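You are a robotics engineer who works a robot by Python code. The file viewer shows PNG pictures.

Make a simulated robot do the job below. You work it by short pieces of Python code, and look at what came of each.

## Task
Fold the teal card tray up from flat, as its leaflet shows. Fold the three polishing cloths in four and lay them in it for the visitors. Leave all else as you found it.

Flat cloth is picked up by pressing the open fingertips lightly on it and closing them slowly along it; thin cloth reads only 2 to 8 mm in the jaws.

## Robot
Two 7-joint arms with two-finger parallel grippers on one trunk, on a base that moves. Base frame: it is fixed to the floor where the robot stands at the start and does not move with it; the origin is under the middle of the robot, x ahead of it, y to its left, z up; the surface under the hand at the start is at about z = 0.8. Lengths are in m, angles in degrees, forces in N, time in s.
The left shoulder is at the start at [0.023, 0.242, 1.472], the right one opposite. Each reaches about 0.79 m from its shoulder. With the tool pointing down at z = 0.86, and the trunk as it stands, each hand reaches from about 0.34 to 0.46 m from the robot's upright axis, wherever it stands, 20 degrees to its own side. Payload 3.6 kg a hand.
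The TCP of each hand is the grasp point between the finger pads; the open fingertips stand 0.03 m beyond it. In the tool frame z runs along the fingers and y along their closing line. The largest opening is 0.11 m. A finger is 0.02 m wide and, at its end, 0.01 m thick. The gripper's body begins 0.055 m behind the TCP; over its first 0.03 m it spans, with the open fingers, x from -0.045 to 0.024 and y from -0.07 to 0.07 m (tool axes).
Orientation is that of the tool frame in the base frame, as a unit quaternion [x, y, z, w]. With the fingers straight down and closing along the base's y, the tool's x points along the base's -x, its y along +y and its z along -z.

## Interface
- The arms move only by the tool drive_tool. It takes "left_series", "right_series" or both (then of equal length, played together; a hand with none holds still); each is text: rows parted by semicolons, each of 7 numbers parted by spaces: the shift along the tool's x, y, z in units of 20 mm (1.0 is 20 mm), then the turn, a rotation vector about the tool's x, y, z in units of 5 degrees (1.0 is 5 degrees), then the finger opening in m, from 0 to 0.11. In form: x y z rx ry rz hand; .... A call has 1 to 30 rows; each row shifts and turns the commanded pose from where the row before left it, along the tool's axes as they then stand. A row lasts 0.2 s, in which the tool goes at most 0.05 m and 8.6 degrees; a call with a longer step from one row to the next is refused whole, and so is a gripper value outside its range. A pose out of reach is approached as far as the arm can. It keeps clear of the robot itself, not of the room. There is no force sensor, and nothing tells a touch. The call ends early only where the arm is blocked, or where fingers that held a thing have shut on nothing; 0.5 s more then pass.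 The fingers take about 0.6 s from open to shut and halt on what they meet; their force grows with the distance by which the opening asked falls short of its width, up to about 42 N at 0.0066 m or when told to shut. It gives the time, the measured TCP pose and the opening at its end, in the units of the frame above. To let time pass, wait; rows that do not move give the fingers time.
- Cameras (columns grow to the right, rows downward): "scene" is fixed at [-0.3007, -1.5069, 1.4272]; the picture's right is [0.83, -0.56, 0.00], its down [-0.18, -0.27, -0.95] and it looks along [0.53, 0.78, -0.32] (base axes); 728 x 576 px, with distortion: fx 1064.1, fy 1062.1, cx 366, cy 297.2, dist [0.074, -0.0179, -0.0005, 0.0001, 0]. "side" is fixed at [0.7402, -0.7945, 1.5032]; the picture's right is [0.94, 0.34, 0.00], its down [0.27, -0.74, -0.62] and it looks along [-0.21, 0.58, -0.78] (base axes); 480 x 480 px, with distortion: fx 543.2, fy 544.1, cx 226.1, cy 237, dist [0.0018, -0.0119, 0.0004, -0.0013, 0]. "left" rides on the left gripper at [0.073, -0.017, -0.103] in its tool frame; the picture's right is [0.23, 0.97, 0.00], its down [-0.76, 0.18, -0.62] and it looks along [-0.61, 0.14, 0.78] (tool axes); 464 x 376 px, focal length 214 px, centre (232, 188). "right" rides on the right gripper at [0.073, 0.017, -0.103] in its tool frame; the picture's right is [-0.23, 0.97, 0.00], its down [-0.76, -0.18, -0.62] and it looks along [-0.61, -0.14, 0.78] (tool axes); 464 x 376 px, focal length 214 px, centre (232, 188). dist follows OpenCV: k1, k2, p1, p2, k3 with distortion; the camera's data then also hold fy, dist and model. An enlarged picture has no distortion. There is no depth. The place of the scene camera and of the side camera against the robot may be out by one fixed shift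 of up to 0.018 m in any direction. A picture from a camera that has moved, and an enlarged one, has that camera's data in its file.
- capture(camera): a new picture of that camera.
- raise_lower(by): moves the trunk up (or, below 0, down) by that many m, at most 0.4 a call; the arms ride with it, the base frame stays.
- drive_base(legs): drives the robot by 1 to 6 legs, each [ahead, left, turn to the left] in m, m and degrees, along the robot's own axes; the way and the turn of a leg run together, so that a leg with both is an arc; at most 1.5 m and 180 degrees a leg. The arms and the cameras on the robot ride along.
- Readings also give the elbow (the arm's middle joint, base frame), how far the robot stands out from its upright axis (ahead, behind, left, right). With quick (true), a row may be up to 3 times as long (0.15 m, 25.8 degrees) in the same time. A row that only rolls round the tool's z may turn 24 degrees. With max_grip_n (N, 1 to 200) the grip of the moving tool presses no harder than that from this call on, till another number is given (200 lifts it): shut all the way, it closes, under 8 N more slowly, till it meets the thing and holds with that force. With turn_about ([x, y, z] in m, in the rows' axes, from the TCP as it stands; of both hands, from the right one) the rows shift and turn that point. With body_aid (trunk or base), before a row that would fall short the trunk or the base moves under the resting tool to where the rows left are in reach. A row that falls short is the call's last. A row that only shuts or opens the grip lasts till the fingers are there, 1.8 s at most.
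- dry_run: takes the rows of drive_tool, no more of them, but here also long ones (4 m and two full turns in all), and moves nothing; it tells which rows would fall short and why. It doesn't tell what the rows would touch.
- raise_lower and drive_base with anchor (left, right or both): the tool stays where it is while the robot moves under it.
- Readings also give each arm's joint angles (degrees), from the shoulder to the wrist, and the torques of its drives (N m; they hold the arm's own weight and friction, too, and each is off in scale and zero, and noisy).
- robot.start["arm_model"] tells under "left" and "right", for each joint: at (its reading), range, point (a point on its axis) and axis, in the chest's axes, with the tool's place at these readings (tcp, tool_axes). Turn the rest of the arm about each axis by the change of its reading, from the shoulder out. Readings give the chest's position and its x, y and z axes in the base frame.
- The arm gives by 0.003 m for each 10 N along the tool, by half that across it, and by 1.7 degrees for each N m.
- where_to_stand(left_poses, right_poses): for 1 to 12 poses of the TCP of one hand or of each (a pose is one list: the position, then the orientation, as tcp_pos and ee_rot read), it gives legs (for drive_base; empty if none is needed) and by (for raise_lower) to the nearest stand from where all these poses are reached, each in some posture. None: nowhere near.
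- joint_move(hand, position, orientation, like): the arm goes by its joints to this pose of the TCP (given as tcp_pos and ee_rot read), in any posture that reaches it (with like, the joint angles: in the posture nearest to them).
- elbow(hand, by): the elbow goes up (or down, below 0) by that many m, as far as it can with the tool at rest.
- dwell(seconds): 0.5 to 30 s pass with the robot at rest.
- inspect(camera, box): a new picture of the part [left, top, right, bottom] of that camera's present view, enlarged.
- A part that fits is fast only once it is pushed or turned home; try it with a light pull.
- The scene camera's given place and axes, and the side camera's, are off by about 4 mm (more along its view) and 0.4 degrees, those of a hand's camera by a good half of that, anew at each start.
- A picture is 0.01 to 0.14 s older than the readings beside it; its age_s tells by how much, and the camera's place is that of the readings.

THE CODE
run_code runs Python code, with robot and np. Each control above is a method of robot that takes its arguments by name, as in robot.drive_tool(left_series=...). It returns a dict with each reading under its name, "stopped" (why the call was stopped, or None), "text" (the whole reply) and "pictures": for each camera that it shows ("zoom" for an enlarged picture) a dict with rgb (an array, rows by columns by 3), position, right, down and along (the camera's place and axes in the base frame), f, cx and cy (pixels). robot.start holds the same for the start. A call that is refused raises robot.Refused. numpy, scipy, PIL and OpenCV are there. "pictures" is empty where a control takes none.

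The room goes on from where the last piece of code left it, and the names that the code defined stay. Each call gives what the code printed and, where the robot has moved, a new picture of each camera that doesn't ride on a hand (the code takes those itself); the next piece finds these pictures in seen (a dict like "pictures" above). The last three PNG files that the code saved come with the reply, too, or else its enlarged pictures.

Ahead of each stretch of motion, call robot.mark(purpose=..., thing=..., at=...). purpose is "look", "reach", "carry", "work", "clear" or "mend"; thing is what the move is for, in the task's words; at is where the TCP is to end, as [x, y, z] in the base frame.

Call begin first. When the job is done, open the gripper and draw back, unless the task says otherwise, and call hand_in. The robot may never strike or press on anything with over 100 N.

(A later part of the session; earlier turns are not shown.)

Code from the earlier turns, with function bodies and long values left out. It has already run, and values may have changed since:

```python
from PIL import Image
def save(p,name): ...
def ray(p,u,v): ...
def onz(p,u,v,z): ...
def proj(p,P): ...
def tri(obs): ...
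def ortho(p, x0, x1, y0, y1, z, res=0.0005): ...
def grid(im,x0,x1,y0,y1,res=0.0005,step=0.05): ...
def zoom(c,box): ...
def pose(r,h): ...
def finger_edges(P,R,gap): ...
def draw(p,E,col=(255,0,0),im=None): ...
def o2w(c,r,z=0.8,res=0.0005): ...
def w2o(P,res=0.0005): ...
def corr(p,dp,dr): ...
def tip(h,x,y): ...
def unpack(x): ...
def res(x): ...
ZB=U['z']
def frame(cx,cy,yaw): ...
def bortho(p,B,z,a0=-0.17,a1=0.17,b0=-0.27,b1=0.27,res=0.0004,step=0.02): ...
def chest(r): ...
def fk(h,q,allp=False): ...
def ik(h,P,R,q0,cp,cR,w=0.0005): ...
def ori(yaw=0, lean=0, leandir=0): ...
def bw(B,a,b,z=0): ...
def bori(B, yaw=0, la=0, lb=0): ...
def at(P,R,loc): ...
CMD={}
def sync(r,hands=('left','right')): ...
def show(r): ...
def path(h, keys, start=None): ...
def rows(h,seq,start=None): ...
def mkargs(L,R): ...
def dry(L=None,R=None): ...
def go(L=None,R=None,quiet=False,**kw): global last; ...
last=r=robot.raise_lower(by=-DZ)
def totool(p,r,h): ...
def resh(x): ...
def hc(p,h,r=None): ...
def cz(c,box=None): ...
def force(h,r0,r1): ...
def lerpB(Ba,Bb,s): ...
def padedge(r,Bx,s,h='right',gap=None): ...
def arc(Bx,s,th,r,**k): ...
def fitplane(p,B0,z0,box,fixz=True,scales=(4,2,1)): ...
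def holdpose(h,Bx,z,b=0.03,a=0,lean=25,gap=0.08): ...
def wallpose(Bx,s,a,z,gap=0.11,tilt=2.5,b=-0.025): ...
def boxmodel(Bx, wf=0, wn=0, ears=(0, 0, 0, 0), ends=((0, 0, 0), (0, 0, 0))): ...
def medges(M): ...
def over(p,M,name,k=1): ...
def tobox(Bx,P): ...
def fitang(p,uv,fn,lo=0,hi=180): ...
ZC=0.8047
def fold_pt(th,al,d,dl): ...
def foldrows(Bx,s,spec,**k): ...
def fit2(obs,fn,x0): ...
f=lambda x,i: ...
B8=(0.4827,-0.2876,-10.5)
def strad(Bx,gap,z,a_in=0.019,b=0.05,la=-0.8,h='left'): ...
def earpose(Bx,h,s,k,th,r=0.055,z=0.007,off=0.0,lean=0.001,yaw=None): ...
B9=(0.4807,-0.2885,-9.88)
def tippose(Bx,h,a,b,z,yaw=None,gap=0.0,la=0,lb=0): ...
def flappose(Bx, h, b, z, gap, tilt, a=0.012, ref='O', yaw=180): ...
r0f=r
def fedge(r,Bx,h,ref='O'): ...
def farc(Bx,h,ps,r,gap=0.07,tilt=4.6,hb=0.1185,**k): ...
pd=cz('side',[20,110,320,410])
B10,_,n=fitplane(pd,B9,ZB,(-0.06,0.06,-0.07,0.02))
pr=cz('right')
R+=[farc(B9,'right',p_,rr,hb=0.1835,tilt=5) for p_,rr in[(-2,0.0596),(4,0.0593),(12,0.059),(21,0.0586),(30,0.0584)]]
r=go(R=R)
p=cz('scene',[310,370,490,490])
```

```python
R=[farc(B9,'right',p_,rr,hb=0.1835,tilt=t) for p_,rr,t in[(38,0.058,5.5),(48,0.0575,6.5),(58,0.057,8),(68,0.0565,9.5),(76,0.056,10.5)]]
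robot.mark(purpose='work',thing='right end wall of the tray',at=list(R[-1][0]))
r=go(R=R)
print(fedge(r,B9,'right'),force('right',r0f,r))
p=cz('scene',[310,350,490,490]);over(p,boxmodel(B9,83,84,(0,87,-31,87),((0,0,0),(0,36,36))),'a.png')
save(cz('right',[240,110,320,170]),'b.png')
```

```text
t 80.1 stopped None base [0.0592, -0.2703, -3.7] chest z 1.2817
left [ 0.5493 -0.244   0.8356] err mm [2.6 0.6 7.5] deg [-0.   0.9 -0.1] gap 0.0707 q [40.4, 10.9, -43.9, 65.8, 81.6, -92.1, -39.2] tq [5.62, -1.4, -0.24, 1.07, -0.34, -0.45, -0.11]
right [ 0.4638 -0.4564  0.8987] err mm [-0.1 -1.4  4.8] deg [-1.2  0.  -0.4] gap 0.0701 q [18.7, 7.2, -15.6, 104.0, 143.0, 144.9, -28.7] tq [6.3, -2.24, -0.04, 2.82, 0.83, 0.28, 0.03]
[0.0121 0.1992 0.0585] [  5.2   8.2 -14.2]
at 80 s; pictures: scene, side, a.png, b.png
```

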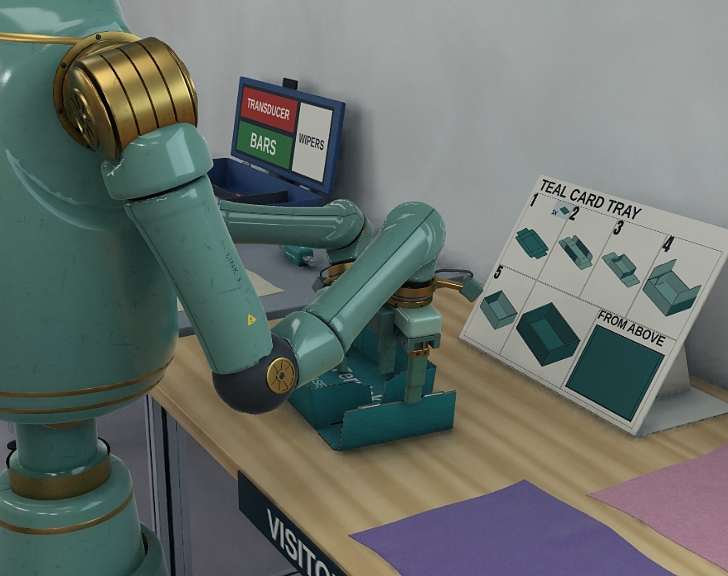

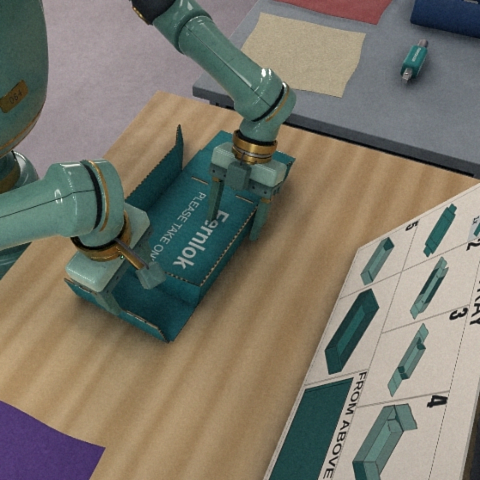

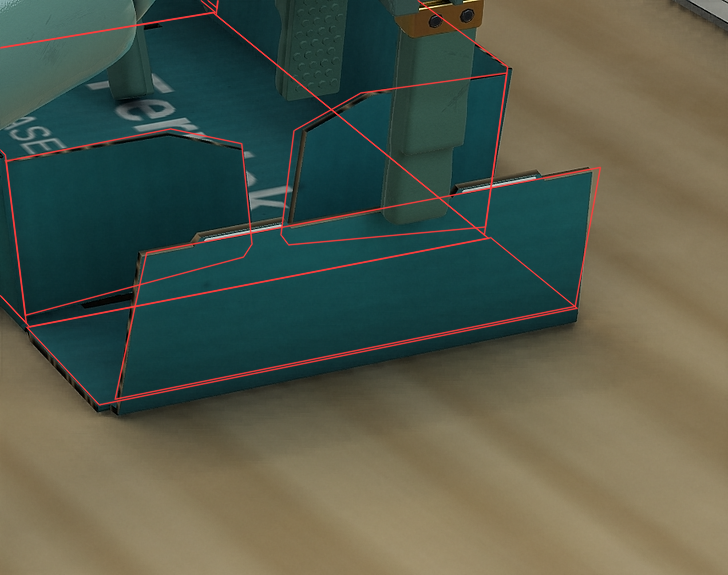

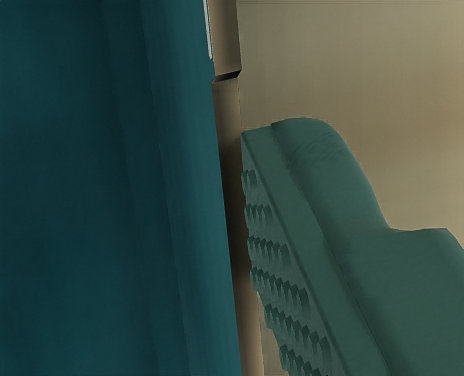

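```python
R=[farc(B9,'right',p_,rr,hb=0.1835,tilt=t) for p_,rr,t in[(66,0.060,10.5),(53,0.063,10.5),(42,0.068,11)]]
P,Rr,g=R[-1]
k2=flappose(B9,'right',0.256,0.042,0.0,12,ref='I');k3=flappose(B9,'right',0.256,0.02,0.0,12,ref='I')
R+=path('right',[(1,)+flappose(B9,'right',0.247,0.044,0.05,11.5),(3,)+k2,(2,)+k3],start=R[-1])
robot.mark(purpose='reach',thing='right end wall of the tray',at=list(R[-1][0]))
r=go(R=R)
print(fedge(r,B9,'right','I'))
p=cz('scene',[310,350,490,490]);over(p,boxmodel(B9,83,84,(0,87,-31,87),((0,0,0),(0,11,11))),'a.png')
```

```text
t 82.3 stopped None base [0.0592, -0.2703, -3.7] chest z 1.2819
left [ 0.5495 -0.244   0.8355] err mm [2.8 0.6 7.4] deg [-0.1  1.  -0.2] gap 0.0709 q [40.4, 10.9, -43.9, 65.9, 81.7, -92.2, -39.1] tq [6.26, -1.23, -0.01, 0.99, -0.56, -0.24, -0.12]
right [ 0.4453 -0.5593  0.8523] err mm [-0.3  0.4  0.6] deg [-0.   0.  -0.2] gap 0.0 q [11.7, 7.1, 4.8, 99.9, 148.2, 136.1, -44.6] tq [8.17, 1.65, 0.83, 6.06, 0.03, 0.12, 0.12]
[0.0116 0.2557 0.0206]
at 82 s; pictures: scene, side, a.png
```

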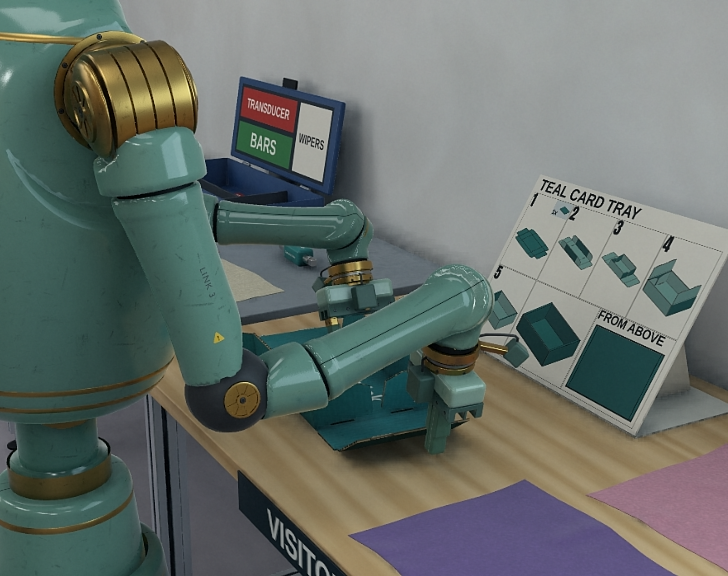

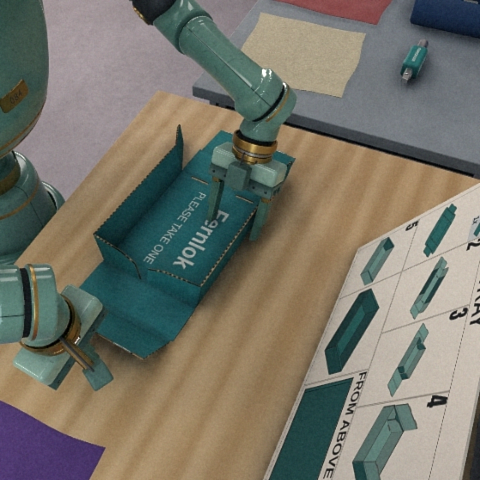

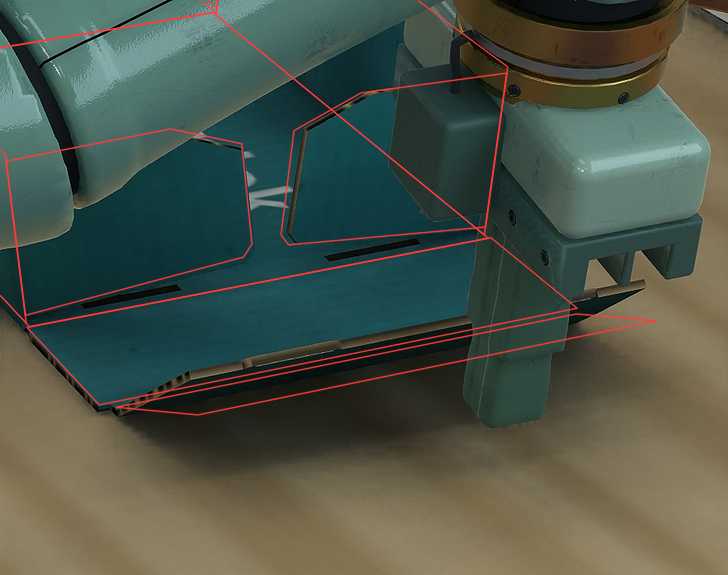

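```python
SP2=[(0.246,0.013,12,0),(0.236,0.012,13,0),(0.228,0.017,15,0),(0.218,0.028,18,0),(0.207,0.041,21,0.0),(0.194,0.055,24,0.013),(0.178,0.068,27,0.026),(0.160,0.079,30,0.038),(0.140,0.087,33,0.05),(0.120,0.091,35,0.05),(0.100,0.092,35,0.05),(0.084,0.091,35,0.05),(0.0725,0.090,35,0.05)]
R=[flappose(B9,'right',b,z,g,t,ref='I',a=0.008) for b,z,t,g in SP2]
dry(R=R)
robot.mark(purpose='work',thing='right end wall of the tray',at=list(R[-1][0]))
r=go(R=R[:10])
print(fedge(r,B9,'right','I'),fedge(r,B9,'right','O'),force('right',r0f,r))
p=cz('scene',[290,300,490,470]);over(p,boxmodel(B9,83,84,(0,87,-31,87),((0,0,0),(70,28,28))),'a.png')
over(cz('right'),boxmodel(B9,83,84,(0,87,-31,87),((0,0,0),(70,28,28))),'b.png',2)
```

```text
every row is in reach
t 84.7 stopped None base [0.0592, -0.2703, -3.7] chest z 1.2818
left [ 0.5495 -0.2441  0.8355] err mm [2.8 0.5 7.4] deg [ 0.   1.1 -0.2] gap 0.0709 q [40.4, 10.9, -43.9, 65.8, 81.7, -92.3, -39.1] tq [5.81, -0.88, 0.26, 1.25, -0.34, -0.27, -0.15]
right [ 0.4598 -0.4534  0.9007] err mm [-0.2  0.9  1.2] deg [-0.2 -0.1  0.1] gap 0.0502 q [13.6, -7.5, 11.0, 103.7, 150.3, 144.6, -50.6] tq [7.94, -1.47, -1.02, 5.18, 0.44, 0.25, 0.01]
[0.0076 0.1191 0.0921] [0.0078 0.1705 0.0564] [ 3.5  6.3 -5. ]
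at 85 s; pictures: scene, side, a.png, b.png
```

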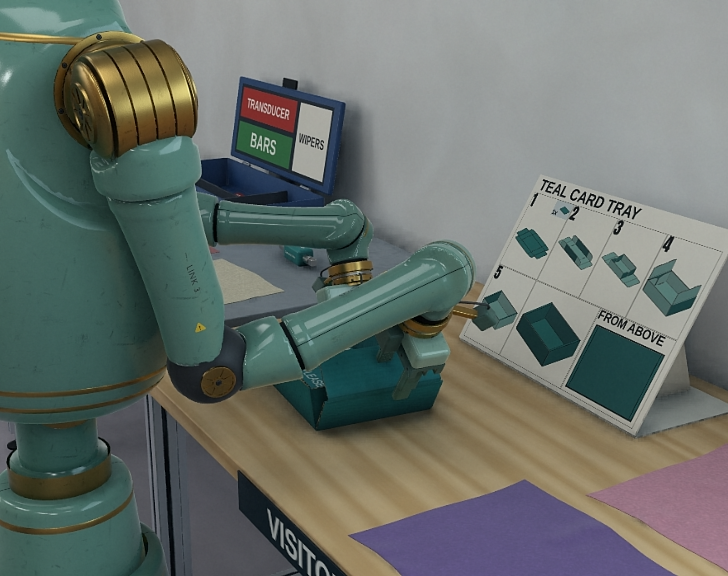

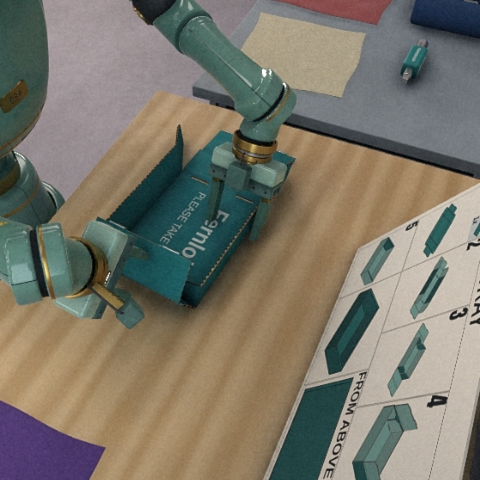

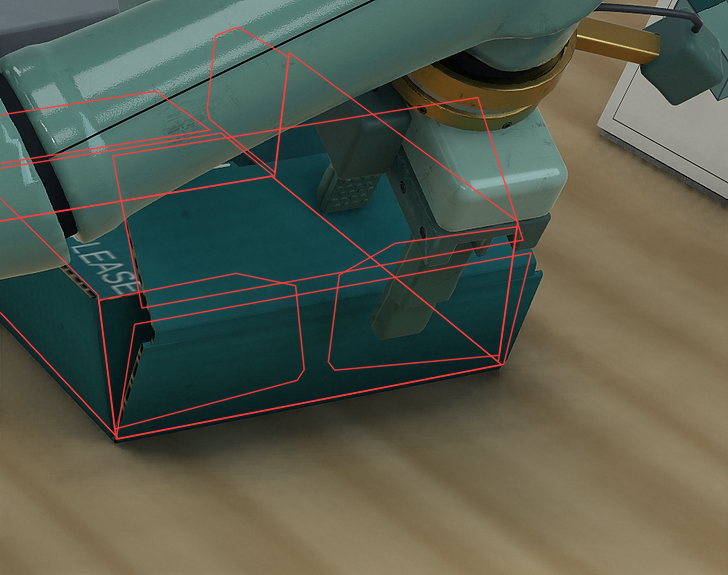

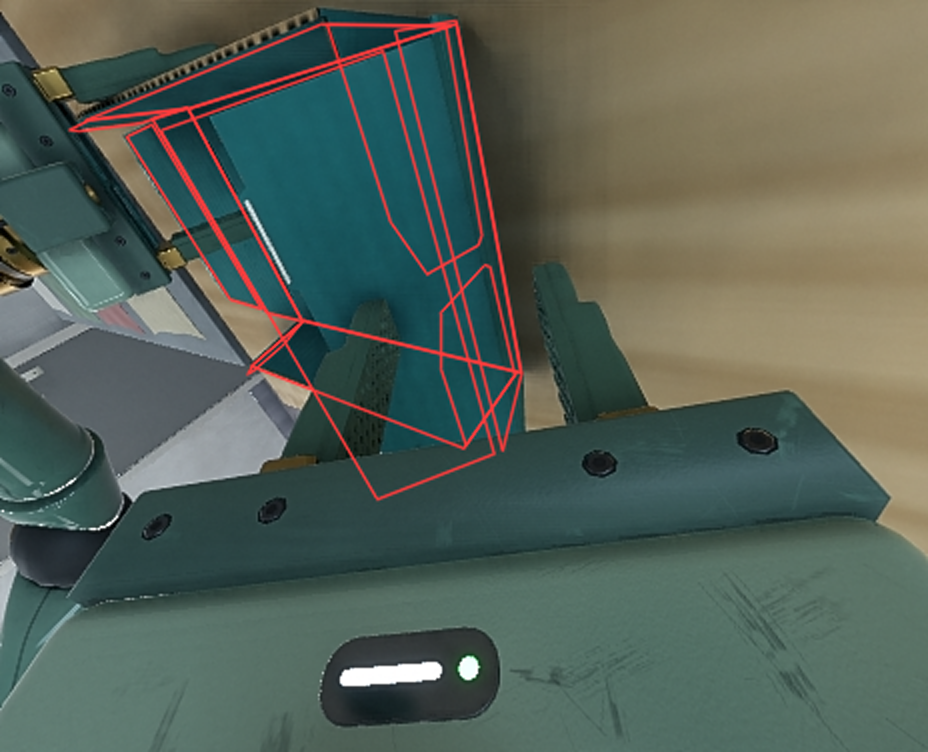

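```python
R=[flappose(B9,'right',b,z,g,t,ref='I',a=0.008) for b,z,t,g in [(0.101,0.092,35,0.05),(0.086,0.089,34,0.05),(0.0735,0.084,32,0.05)]]
r=go(R=R)
print(fedge(r,B9,'right','I'),fedge(r,B9,'right','O'),force('right',r0f,r))
M=boxmodel(B9,83,84,(0,87,-31,87),((0,0,0),(88,35,35)))
p=cz('scene',[270,290,470,460]);over(p,M,'a.png')
save(cz('side',[70,200,250,340]),'b.png')
pl=cz('left');Image.fromarray(pl['rgb']).resize((928,752),Image.LANCZOS).save('c.png')
```

```text
t 86.1 stopped None base [0.0591, -0.2703, -3.7] chest z 1.2821
left [ 0.5495 -0.2441  0.8355] err mm [2.8 0.5 7.4] deg [-0.1  1.2 -0.2] gap 0.0709 q [40.4, 10.8, -43.9, 65.8, 81.7, -92.2, -39.2] tq [6.05, -0.67, 0.12, 0.93, -0.68, -0.3, -0.1]
right [ 0.468  -0.4073  0.895 ] err mm [0.  0.9 0. ] deg [ 0.   0.  -0.1] gap 0.0502 q [13.4, -7.2, 0.9, 102.2, 155.9, 134.1, -35.0] tq [8.27, -1.71, -0.81, 5.92, 0.16, 0.26, 0.04]
[0.008  0.0725 0.0841] [0.0078 0.1256 0.0509] [ 2.3  4.8 -3.3]
at 86 s; pictures: scene, side, a.png, b.png, c.png
```

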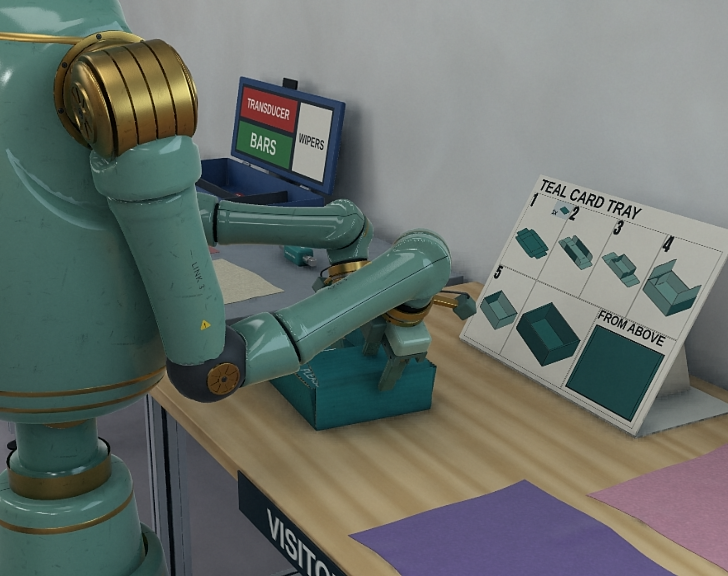

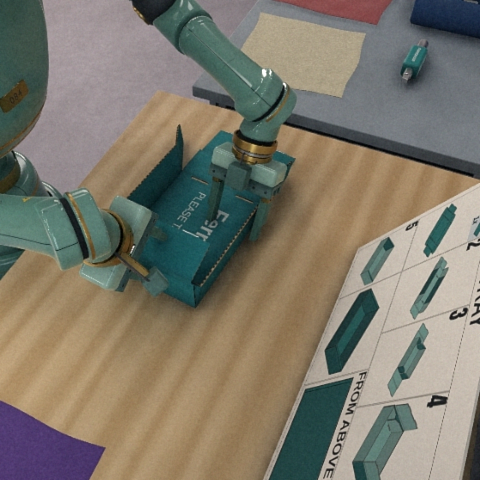

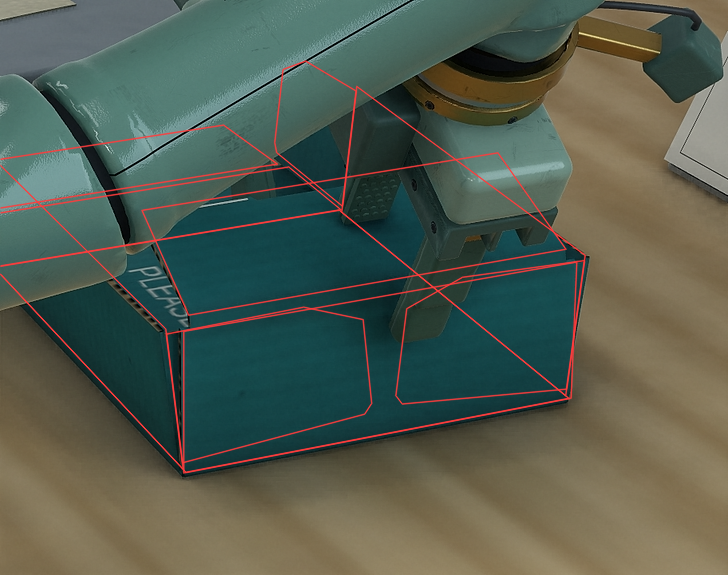

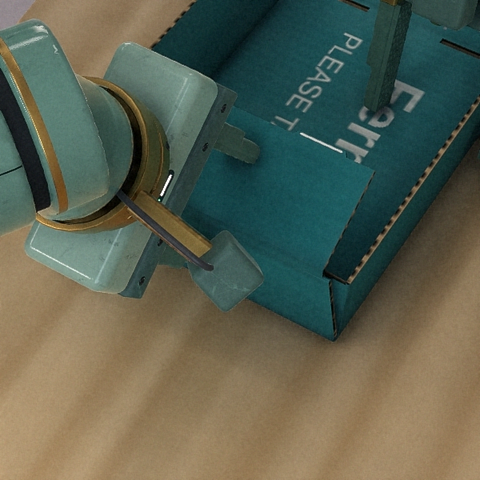

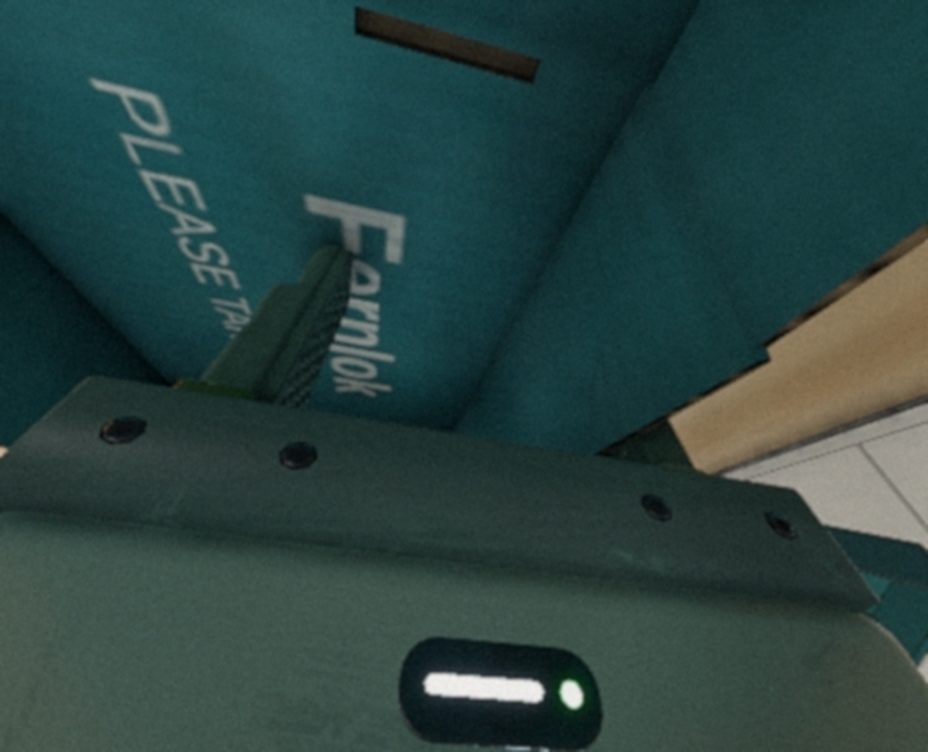

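```python
SP3=[(0.1235,0.051,26,0.05),(0.122,0.050,18,0.05),(0.122,0.047,10,0.05),(0.122,0.041,4,0.047),(0.122,0.034,1,0.042),(0.122,0.027,0,0.036),(0.122,0.022,0,0.029),(0.122,0.019,0,0.023)]
R=[flappose(B9,'right',b,z,g,t,ref='O',a=0.006) for b,z,t,g in SP3]
L=[CMD['left']]*4+[strad(B8,0.067,0.797,la=-1.2)]*4
robot.mark(purpose='work',thing='inner wall at the right end of the tray',at=list(R[-1][0]))
r=go(L,R)
print(fedge(r,B9,'right','Ip'),fedge(r,B9,'right','O'),force('right',r0f,r))
M=boxmodel(B9,87,85,(0,90,-31,90),((0,0,0),(90,80,85)))
p=cz('scene',[270,290,470,460]);save(p,'a.png')
save(cz('side',[70,190,250,330]),'b.png')
pr=cz('right');Image.fromarray(pr['rgb']).resize((928,752),Image.LANCZOS).save('c.png')
```

```text
t 88.3 stopped None base [0.0592, -0.2703, -3.7] chest z 1.2821
left [ 0.5473 -0.2437  0.8357] err mm [2.6 0.6 6.6] deg [-0.2  0.6  0. ] gap 0.0667 q [39.8, 11.3, -44.0, 67.1, 81.3, -92.0, -38.7] tq [5.87, 0.01, 0.05, 1.01, -0.43, -0.62, -0.08]
right [ 0.4682 -0.3956  0.8543] err mm [0.3 1.6 0.6] deg [-0.1 -0.2  0. ] gap 0.0232 q [18.8, -4.8, -21.2, 92.0, 129.3, 136.5, -23.2] tq [7.79, -1.89, 1.1, 4.97, -0.66, -0.23, 0.07]
[0.0062 0.0949 0.0196] [0.0062 0.1205 0.0196] [ 3.7  1.  -6. ]
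at 88 s; pictures: scene, side, a.png, b.png, c.png
```

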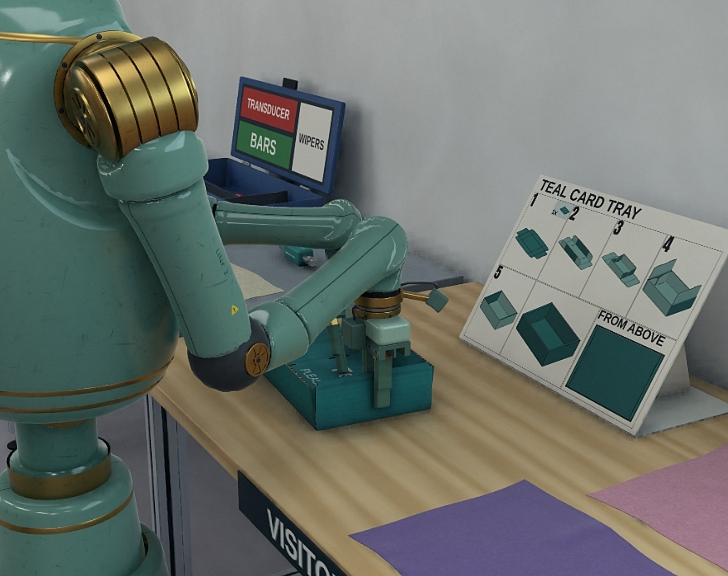

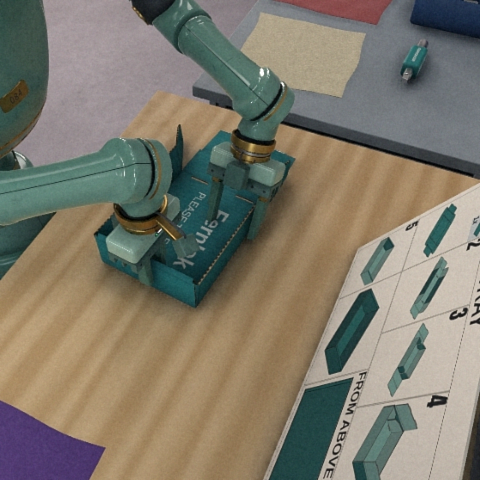

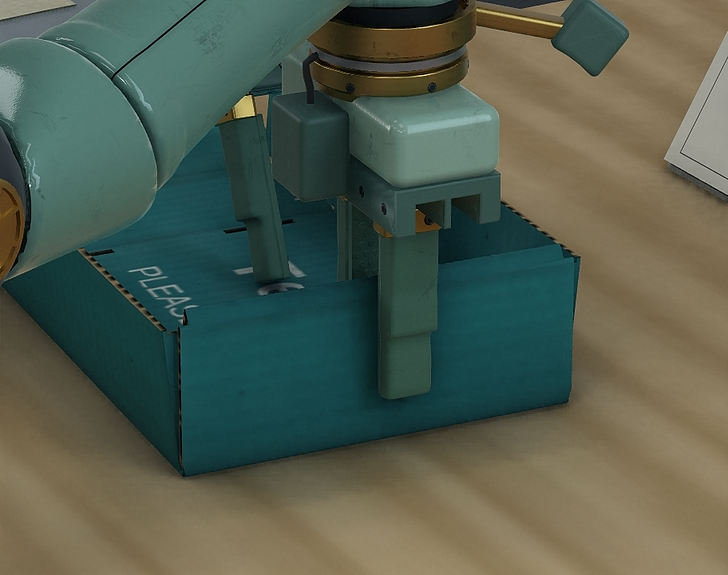

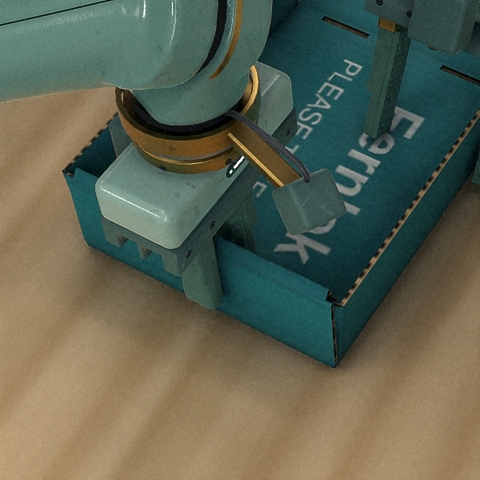

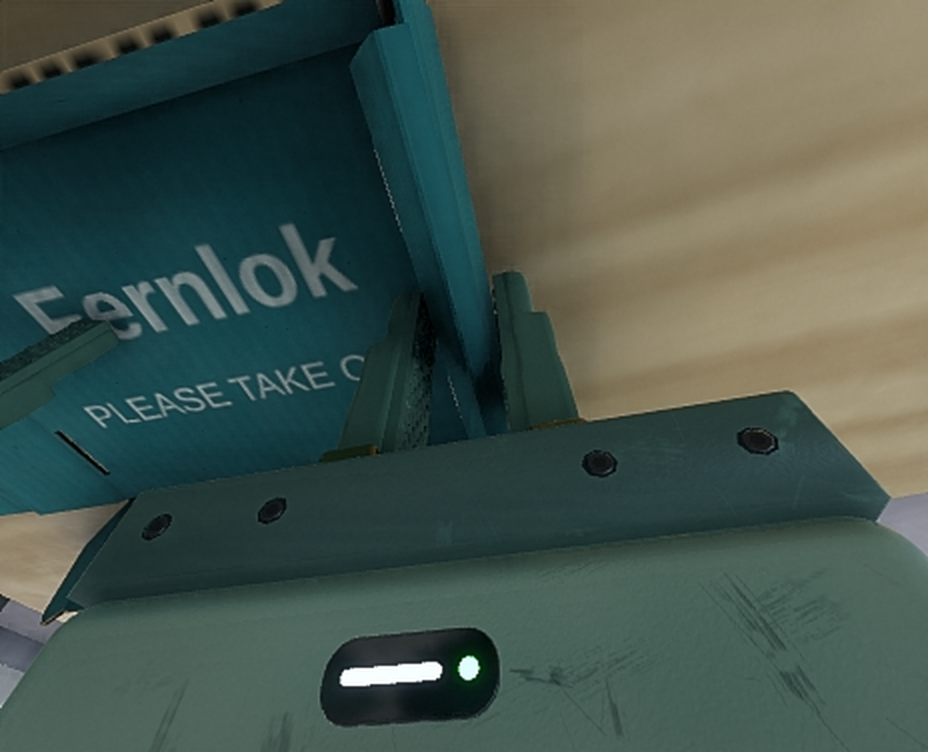

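```python
R=[flappose(B9,'right',b,z,g,0,ref='C',a=0.006) for b,z,g in[(0.112,0.019,0.017),(0.114,0.019,0.012),(0.1148,0.019,0.005),(0.1148,0.019,0.005),(0.1148,0.018,0.005),(0.1148,0.015,0.005),(0.1148,0.011,0.005),(0.1148,0.008,0.005)]]
robot.mark(purpose='work',thing='inner wall at the right end of the tray',at=list(R[-1][0]))
r=go(R=R,max_grip_n=20)
print(r['text'][:200])
print(fedge(r,B9,'right','Ip'),fedge(r,B9,'right','O'),force('right',r0f,r))
p=cz('scene',[290,340,450,450]);save(p,'a.png')
save(cz('side',[160,240,240,320]),'b.png')
save(cz('right',[140,0,320,200]),'c.png')
```

```text
t 90.8 stopped None base [0.0591, -0.2704, -3.7] chest z 1.282
left [ 0.5462 -0.2449  0.8358] err mm [ 1.5 -0.6  6.7] deg [-0.2  0.6  0. ] gap 0.0667 q [39.8, 11.2, -43.9, 66.9, 81.3, -91.8, -38.8] tq [5.66, 0.51, 0.35, 1.74, -0.48, -0.8, -0.08]
right [ 0.4663 -0.4031  0.8519] err mm [-0.6 -0.5  9.2] deg [-0.1 -0.2  0.1] gap 0.0086 q [18.6, -3.7, -21.1, 92.2, 130.8, 135.6, -22.7] tq [3.69, -2.77, -1.06, 0.36, 0.42, -0.21, 0.1]
t: 90.8
left_tcp_pos: [0.5462, -0.2449, 0.8358]
left_ee_rot: [0.748, 0.627, -0.165, 0.144]
left_finger_gap: 0.0667
left_joint angles: [39.8, 11.2, -43.9, 66.9, 81.3, -91.8, -38.8]
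left_joint torques: 
[0.0056 0.1099 0.0172] [0.0056 0.1209 0.0172] [  8.7   7.9 -25. ]
at 91 s; pictures: scene, side, a.png, b.png, c.png
```

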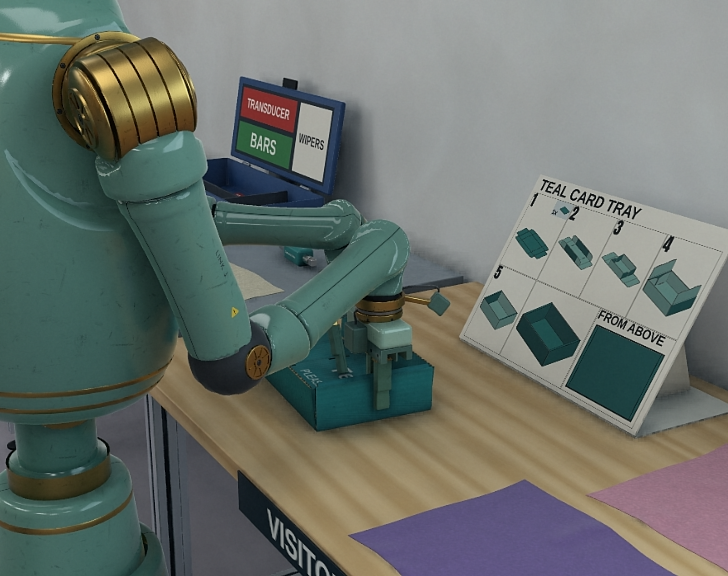

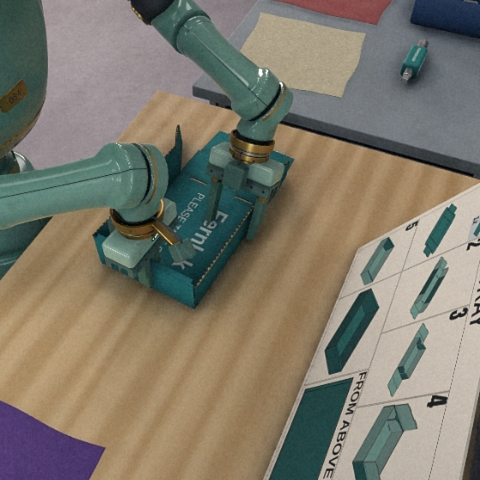

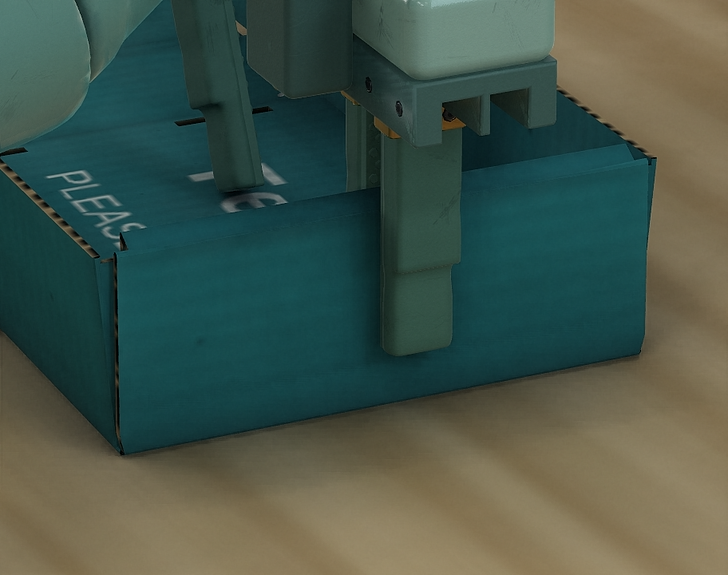

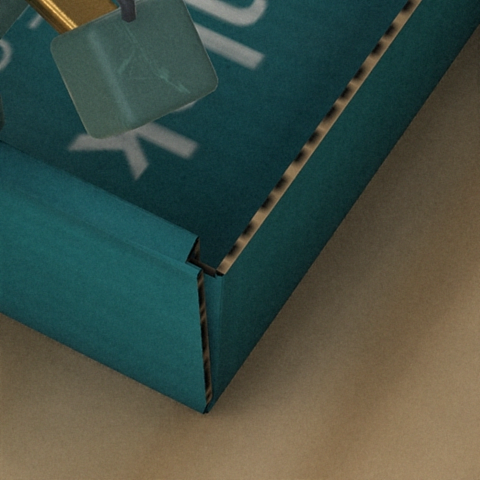

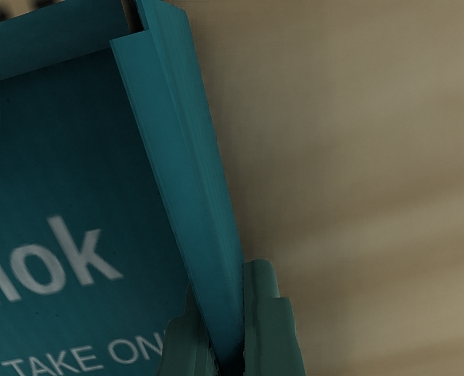

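```python
pl=cz('left',[150,150,270,240]);Image.fromarray(np.clip(pl['rgb'].astype(float)*2.2,0,255).astype(np.uint8)).resize((928,752),Image.LANCZOS).save('a.png')
p=cz('scene',[295,375,345,415]);Image.fromarray(np.clip(p['rgb'].astype(float)*1.8,0,255).astype(np.uint8)).save('b.png')
p2=cz('scene',[400,345,450,385]);Image.fromarray(np.clip(p2['rgb'].astype(float)*1.8,0,255).astype(np.uint8)).save('c.png')
print(fitplane(cz('side',[130,170,260,300]),B9,ZB,(-0.04,0.045,-0.03,0.025)))
```

```text
((0.4788, -0.289, -9.47), 0.807, 0.588)
at 91 s; pictures: a.png, b.png, c.png
```

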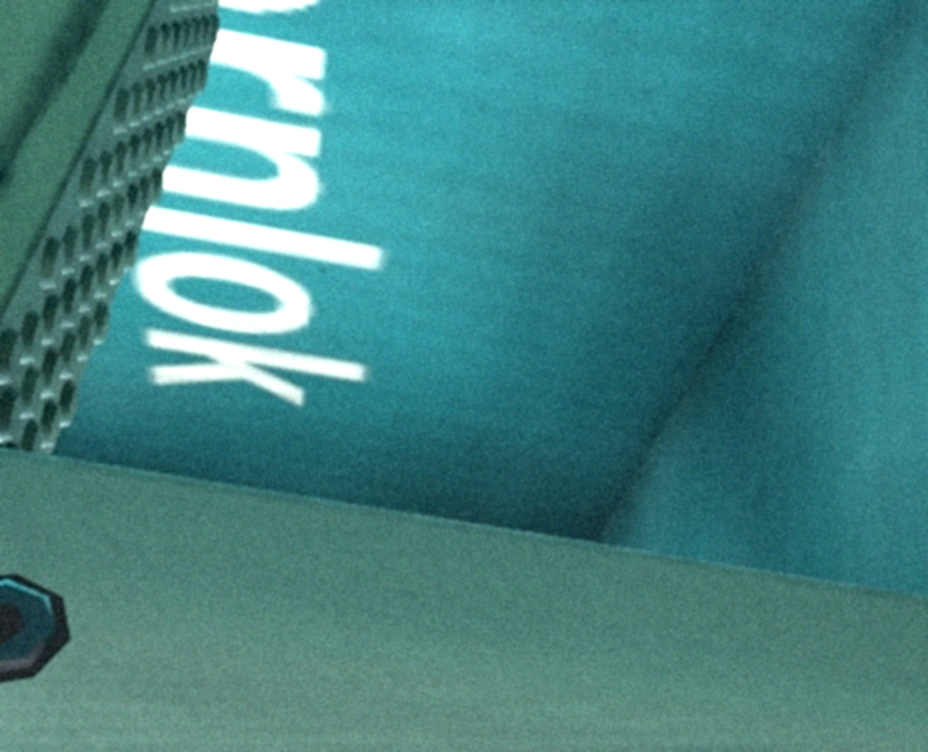

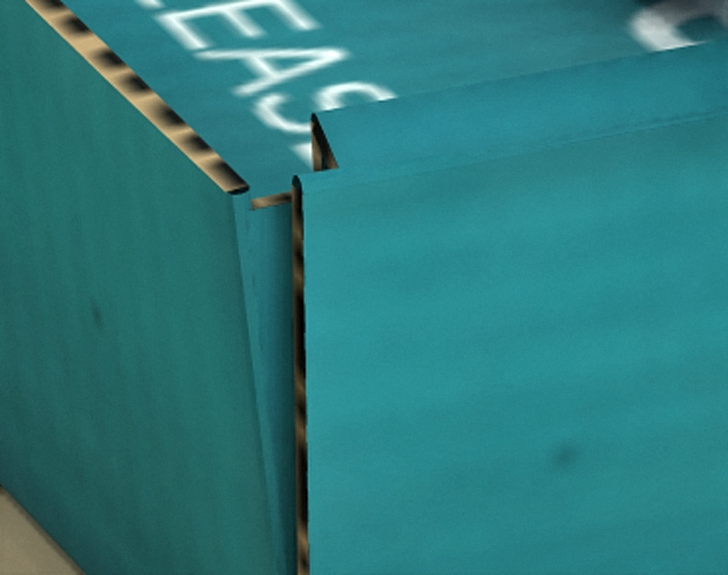

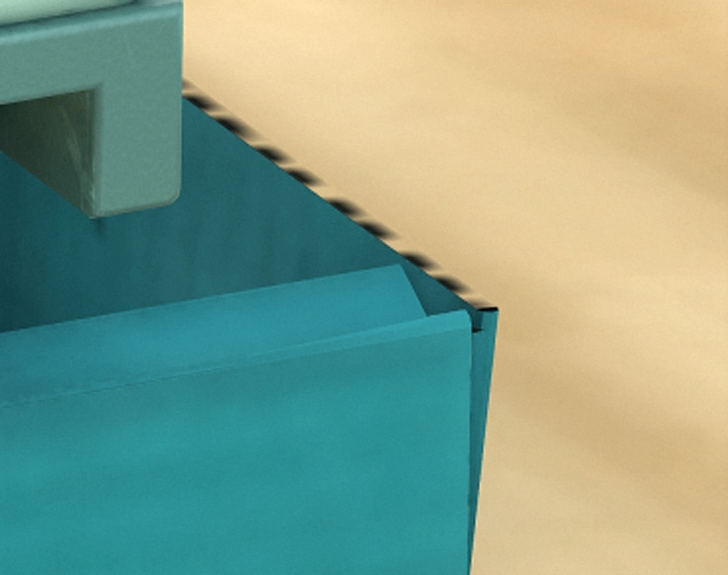

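```python
def ona(p,uv,Bx,a):
    o,d=ray(p,*uv);C,ea,eb=frame(*Bx);s=(a-(o-C)@ea)/(d@ea);return tobox(Bx,o+s*d)
Bq=(0.4788,-0.289,-9.6)
print(ona(p,(338,168),Bq,-0.084),ona(p,(316,114),Bq,-0.084))
print(ona(p2,(427,316),Bq,0.084),ona(p2,(401,265),Bq,0.084))
pd=cz('side',[175,265,215,305]);Image.fromarray(np.clip(pd['rgb'].astype(float)*1.8,0,255).astype(np.uint8)).resize((960,960),Image.LANCZOS).save('a.png')
```

```text
[-0.084  -0.1188  0.0637] [-0.084  -0.1135  0.0671]
[ 0.084  -0.1177  0.0631] [ 0.084  -0.1121  0.0664]
at 91 s; pictures: a.png
```

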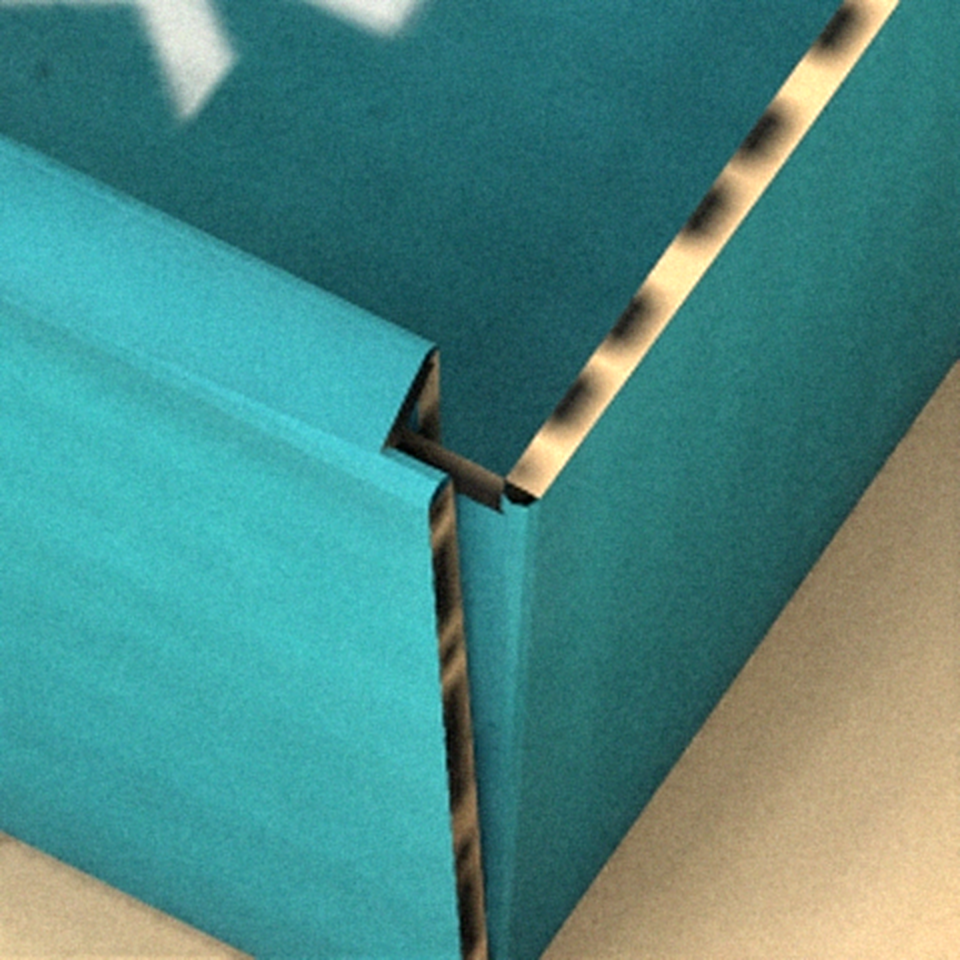

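```python
def boxedges(P,R,lo,hi):
    c=np.array([[x,y,z] for x in(lo[0],hi[0]) for y in(lo[1],hi[1]) for z in(lo[2],hi[2])]);w=P+R.apply(c)
    return [(w[i],w[j]) for i in range(8) for j in range(i) if bin(i^j).count('1')==1]
P,Rr=pose(last,'right')
p=cz('scene',[335,285,455,415])
im=draw(p,boxedges(P,Rr,(-0.045,-0.018,-0.11),(-0.024,0.018,-0.067)));im=draw(p,boxedges(P,Rr,(-0.024,-0.062,-0.08),(0.024,0.062,-0.055)),(255,255,0),im)
Image.fromarray(im).save('a.png')
```

```text
at 91 s; pictures: a.png
```

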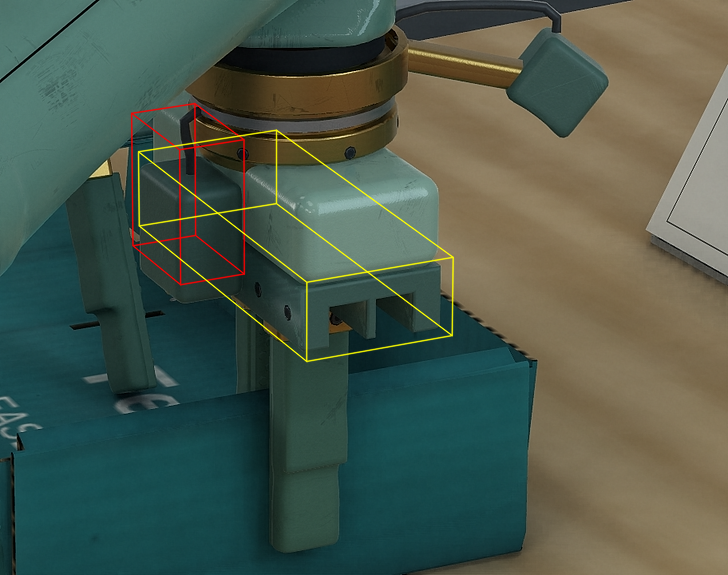

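```python
def leanpose(Bx,h,a,b,z,lam,gap=0.005,yaw=180):
    k=1 if h=='left' else -1
    return bw(Bx,a,k*b,ZC+z),bori(Bx,yaw,-lam,0),gap
R=[leanpose(B9,'right',a,0.1152,z,l) for a,z,l in[(0.006,0.043,0),(0.006,0.047,3),(0.007,0.049,10),(0.008,0.050,17.5),(0.009,0.051,25),(0.0105,0.051,32),(0.0115,0.050,38),(0.0115,0.046,38),(0.0115,0.041,38),(0.0115,0.036,38),(0.0115,0.033,38)]]
dry(R=R)
robot.mark(purpose='work',thing='inner wall at the right end of the tray',at=list(R[-1][0]))
r=go(R=R,max_grip_n=8)
print(tobox(B9,pose(r,'right')[0]),force('right',r0f,r))
def spine_look():
    p=cz('scene',[295,375,345,415]);Image.fromarray(np.clip(p['rgb'].astype(float)*1.8,0,255).astype(np.uint8)).save('b.png')
    p2=cz('scene',[400,345,450,385]);Image.fromarray(np.clip(p2['rgb'].astype(float)*1.8,0,255).astype(np.uint8)).save('c.png')
    return p,p2
p,p2=spine_look();save(cz('scene',[280,300,460,450]),'a.png')
```

```text
every row is in reach
t 93.5 stopped None base [0.0592, -0.2704, -3.7] chest z 1.2822
left [ 0.5483 -0.2443  0.8359] err mm [ 3.6 -0.   6.8] deg [-0.   0.6  0. ] gap 0.0667 q [40.1, 11.1, -43.9, 66.4, 81.3, -91.8, -39.0] tq [4.39, -1.75, -1.06, 1.59, 0.45, -1.21, -0.1]
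right [ 0.4714 -0.4042  0.8519] err mm [-0.9 -0.2 14.2] deg [ 0.2 -0.8  1.3] gap 0.009 q [-1.1, -0.7, -26.8, 106.7, 133.6, 81.5, 9.4] tq [-2.71, -1.58, -1.31, -4.43, 1.54, 1.47, 0.48]
[ 0.0107 -0.1156  0.0479] [  9.    5.4 -28.2]
at 94 s; pictures: scene, side, b.png, c.png, a.png
```

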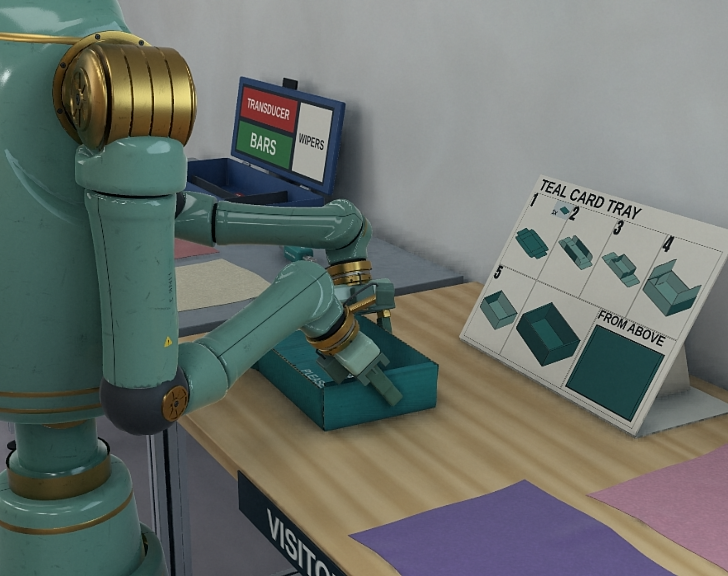

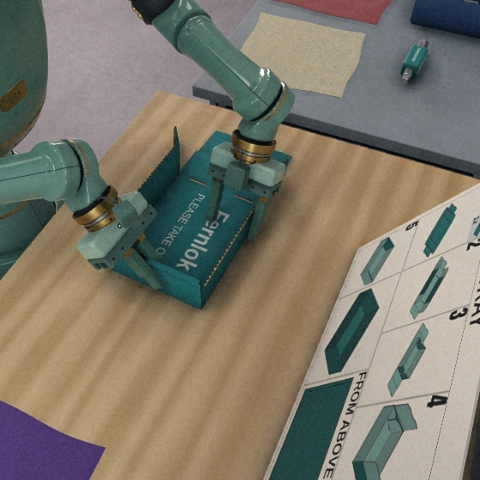

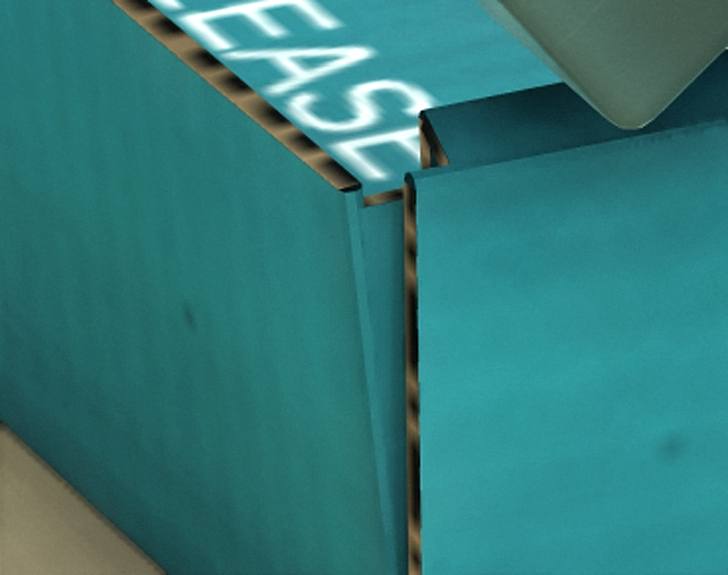

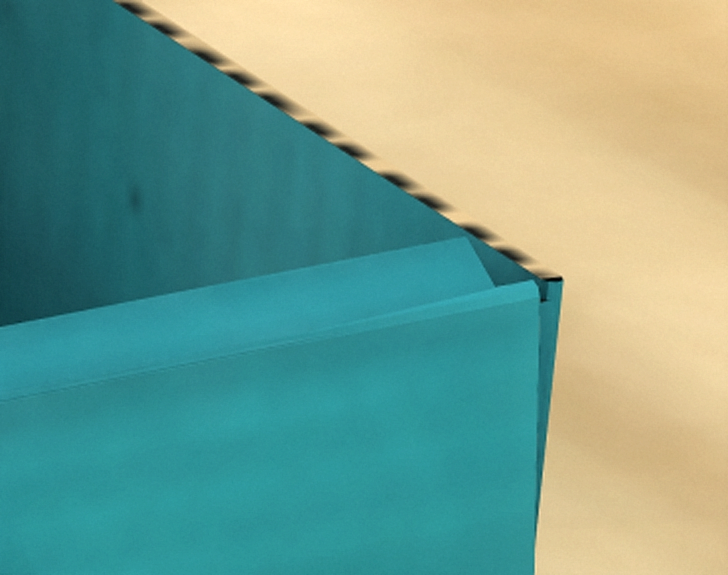

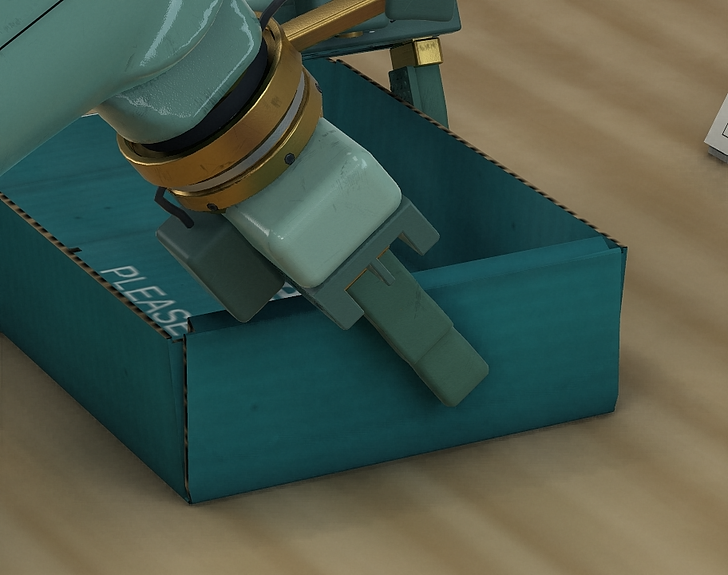

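```python
def onb(p,uv,Bx,b):
    o,d=ray(p,*uv);C,ea,eb=frame(*Bx);s=(b-(o-C)@eb)/(d@eb);return tobox(Bx,o+s*d)
pd=cz('side',[130,150,280,320]);Bq,_,n=fitplane(pd,(0.483,-0.288,-7),ZB,(-0.04,0.045,-0.065,0.025));print(Bq,n)
P,Rr=pose(last,'right')
print('block corner',tobox(Bq,P+Rr.apply([-0.045,0,-0.061])),'tcp',tobox(Bq,P))
print(ona(p,(448,166),Bq,-0.084),ona(p,(422,111),Bq,-0.084));print(ona(p2,(496,286),Bq,0.084),ona(p2,(467,237),Bq,0.084))
print(onb(p,(632,129),Bq,tobox(Bq,P+Rr.apply([-0.045,0.016,-0.061]))[1]))
pz=cz('scene',[325,365,365,395]);Image.fromarray(np.clip(pz['rgb'].astype(float)*2.2,0,255).astype(np.uint8)).save('a.png')
pl=cz('left');Image.fromarray(pl['rgb']).resize((928,752),Image.LANCZOS).save('c.png')
pr=cz('right');Image.fromarray(np.clip(pr['rgb'].astype(float)*1.5,0,255).astype(np.uint8)).resize((928,752),Image.LANCZOS).save('b.png')
```

```text
(0.4833, -0.2896, -6.91) 0.957
block corner [-0.0713 -0.1131  0.0673] tcp [ 0.002  -0.1152  0.0479]
[-0.084  -0.1174  0.063 ] [-0.084  -0.1118  0.0664]
[ 0.084  -0.1175  0.0629] [ 0.084  -0.1119  0.066 ]
[-0.0707 -0.1291  0.0686]
at 94 s; pictures: a.png, c.png, b.png
```

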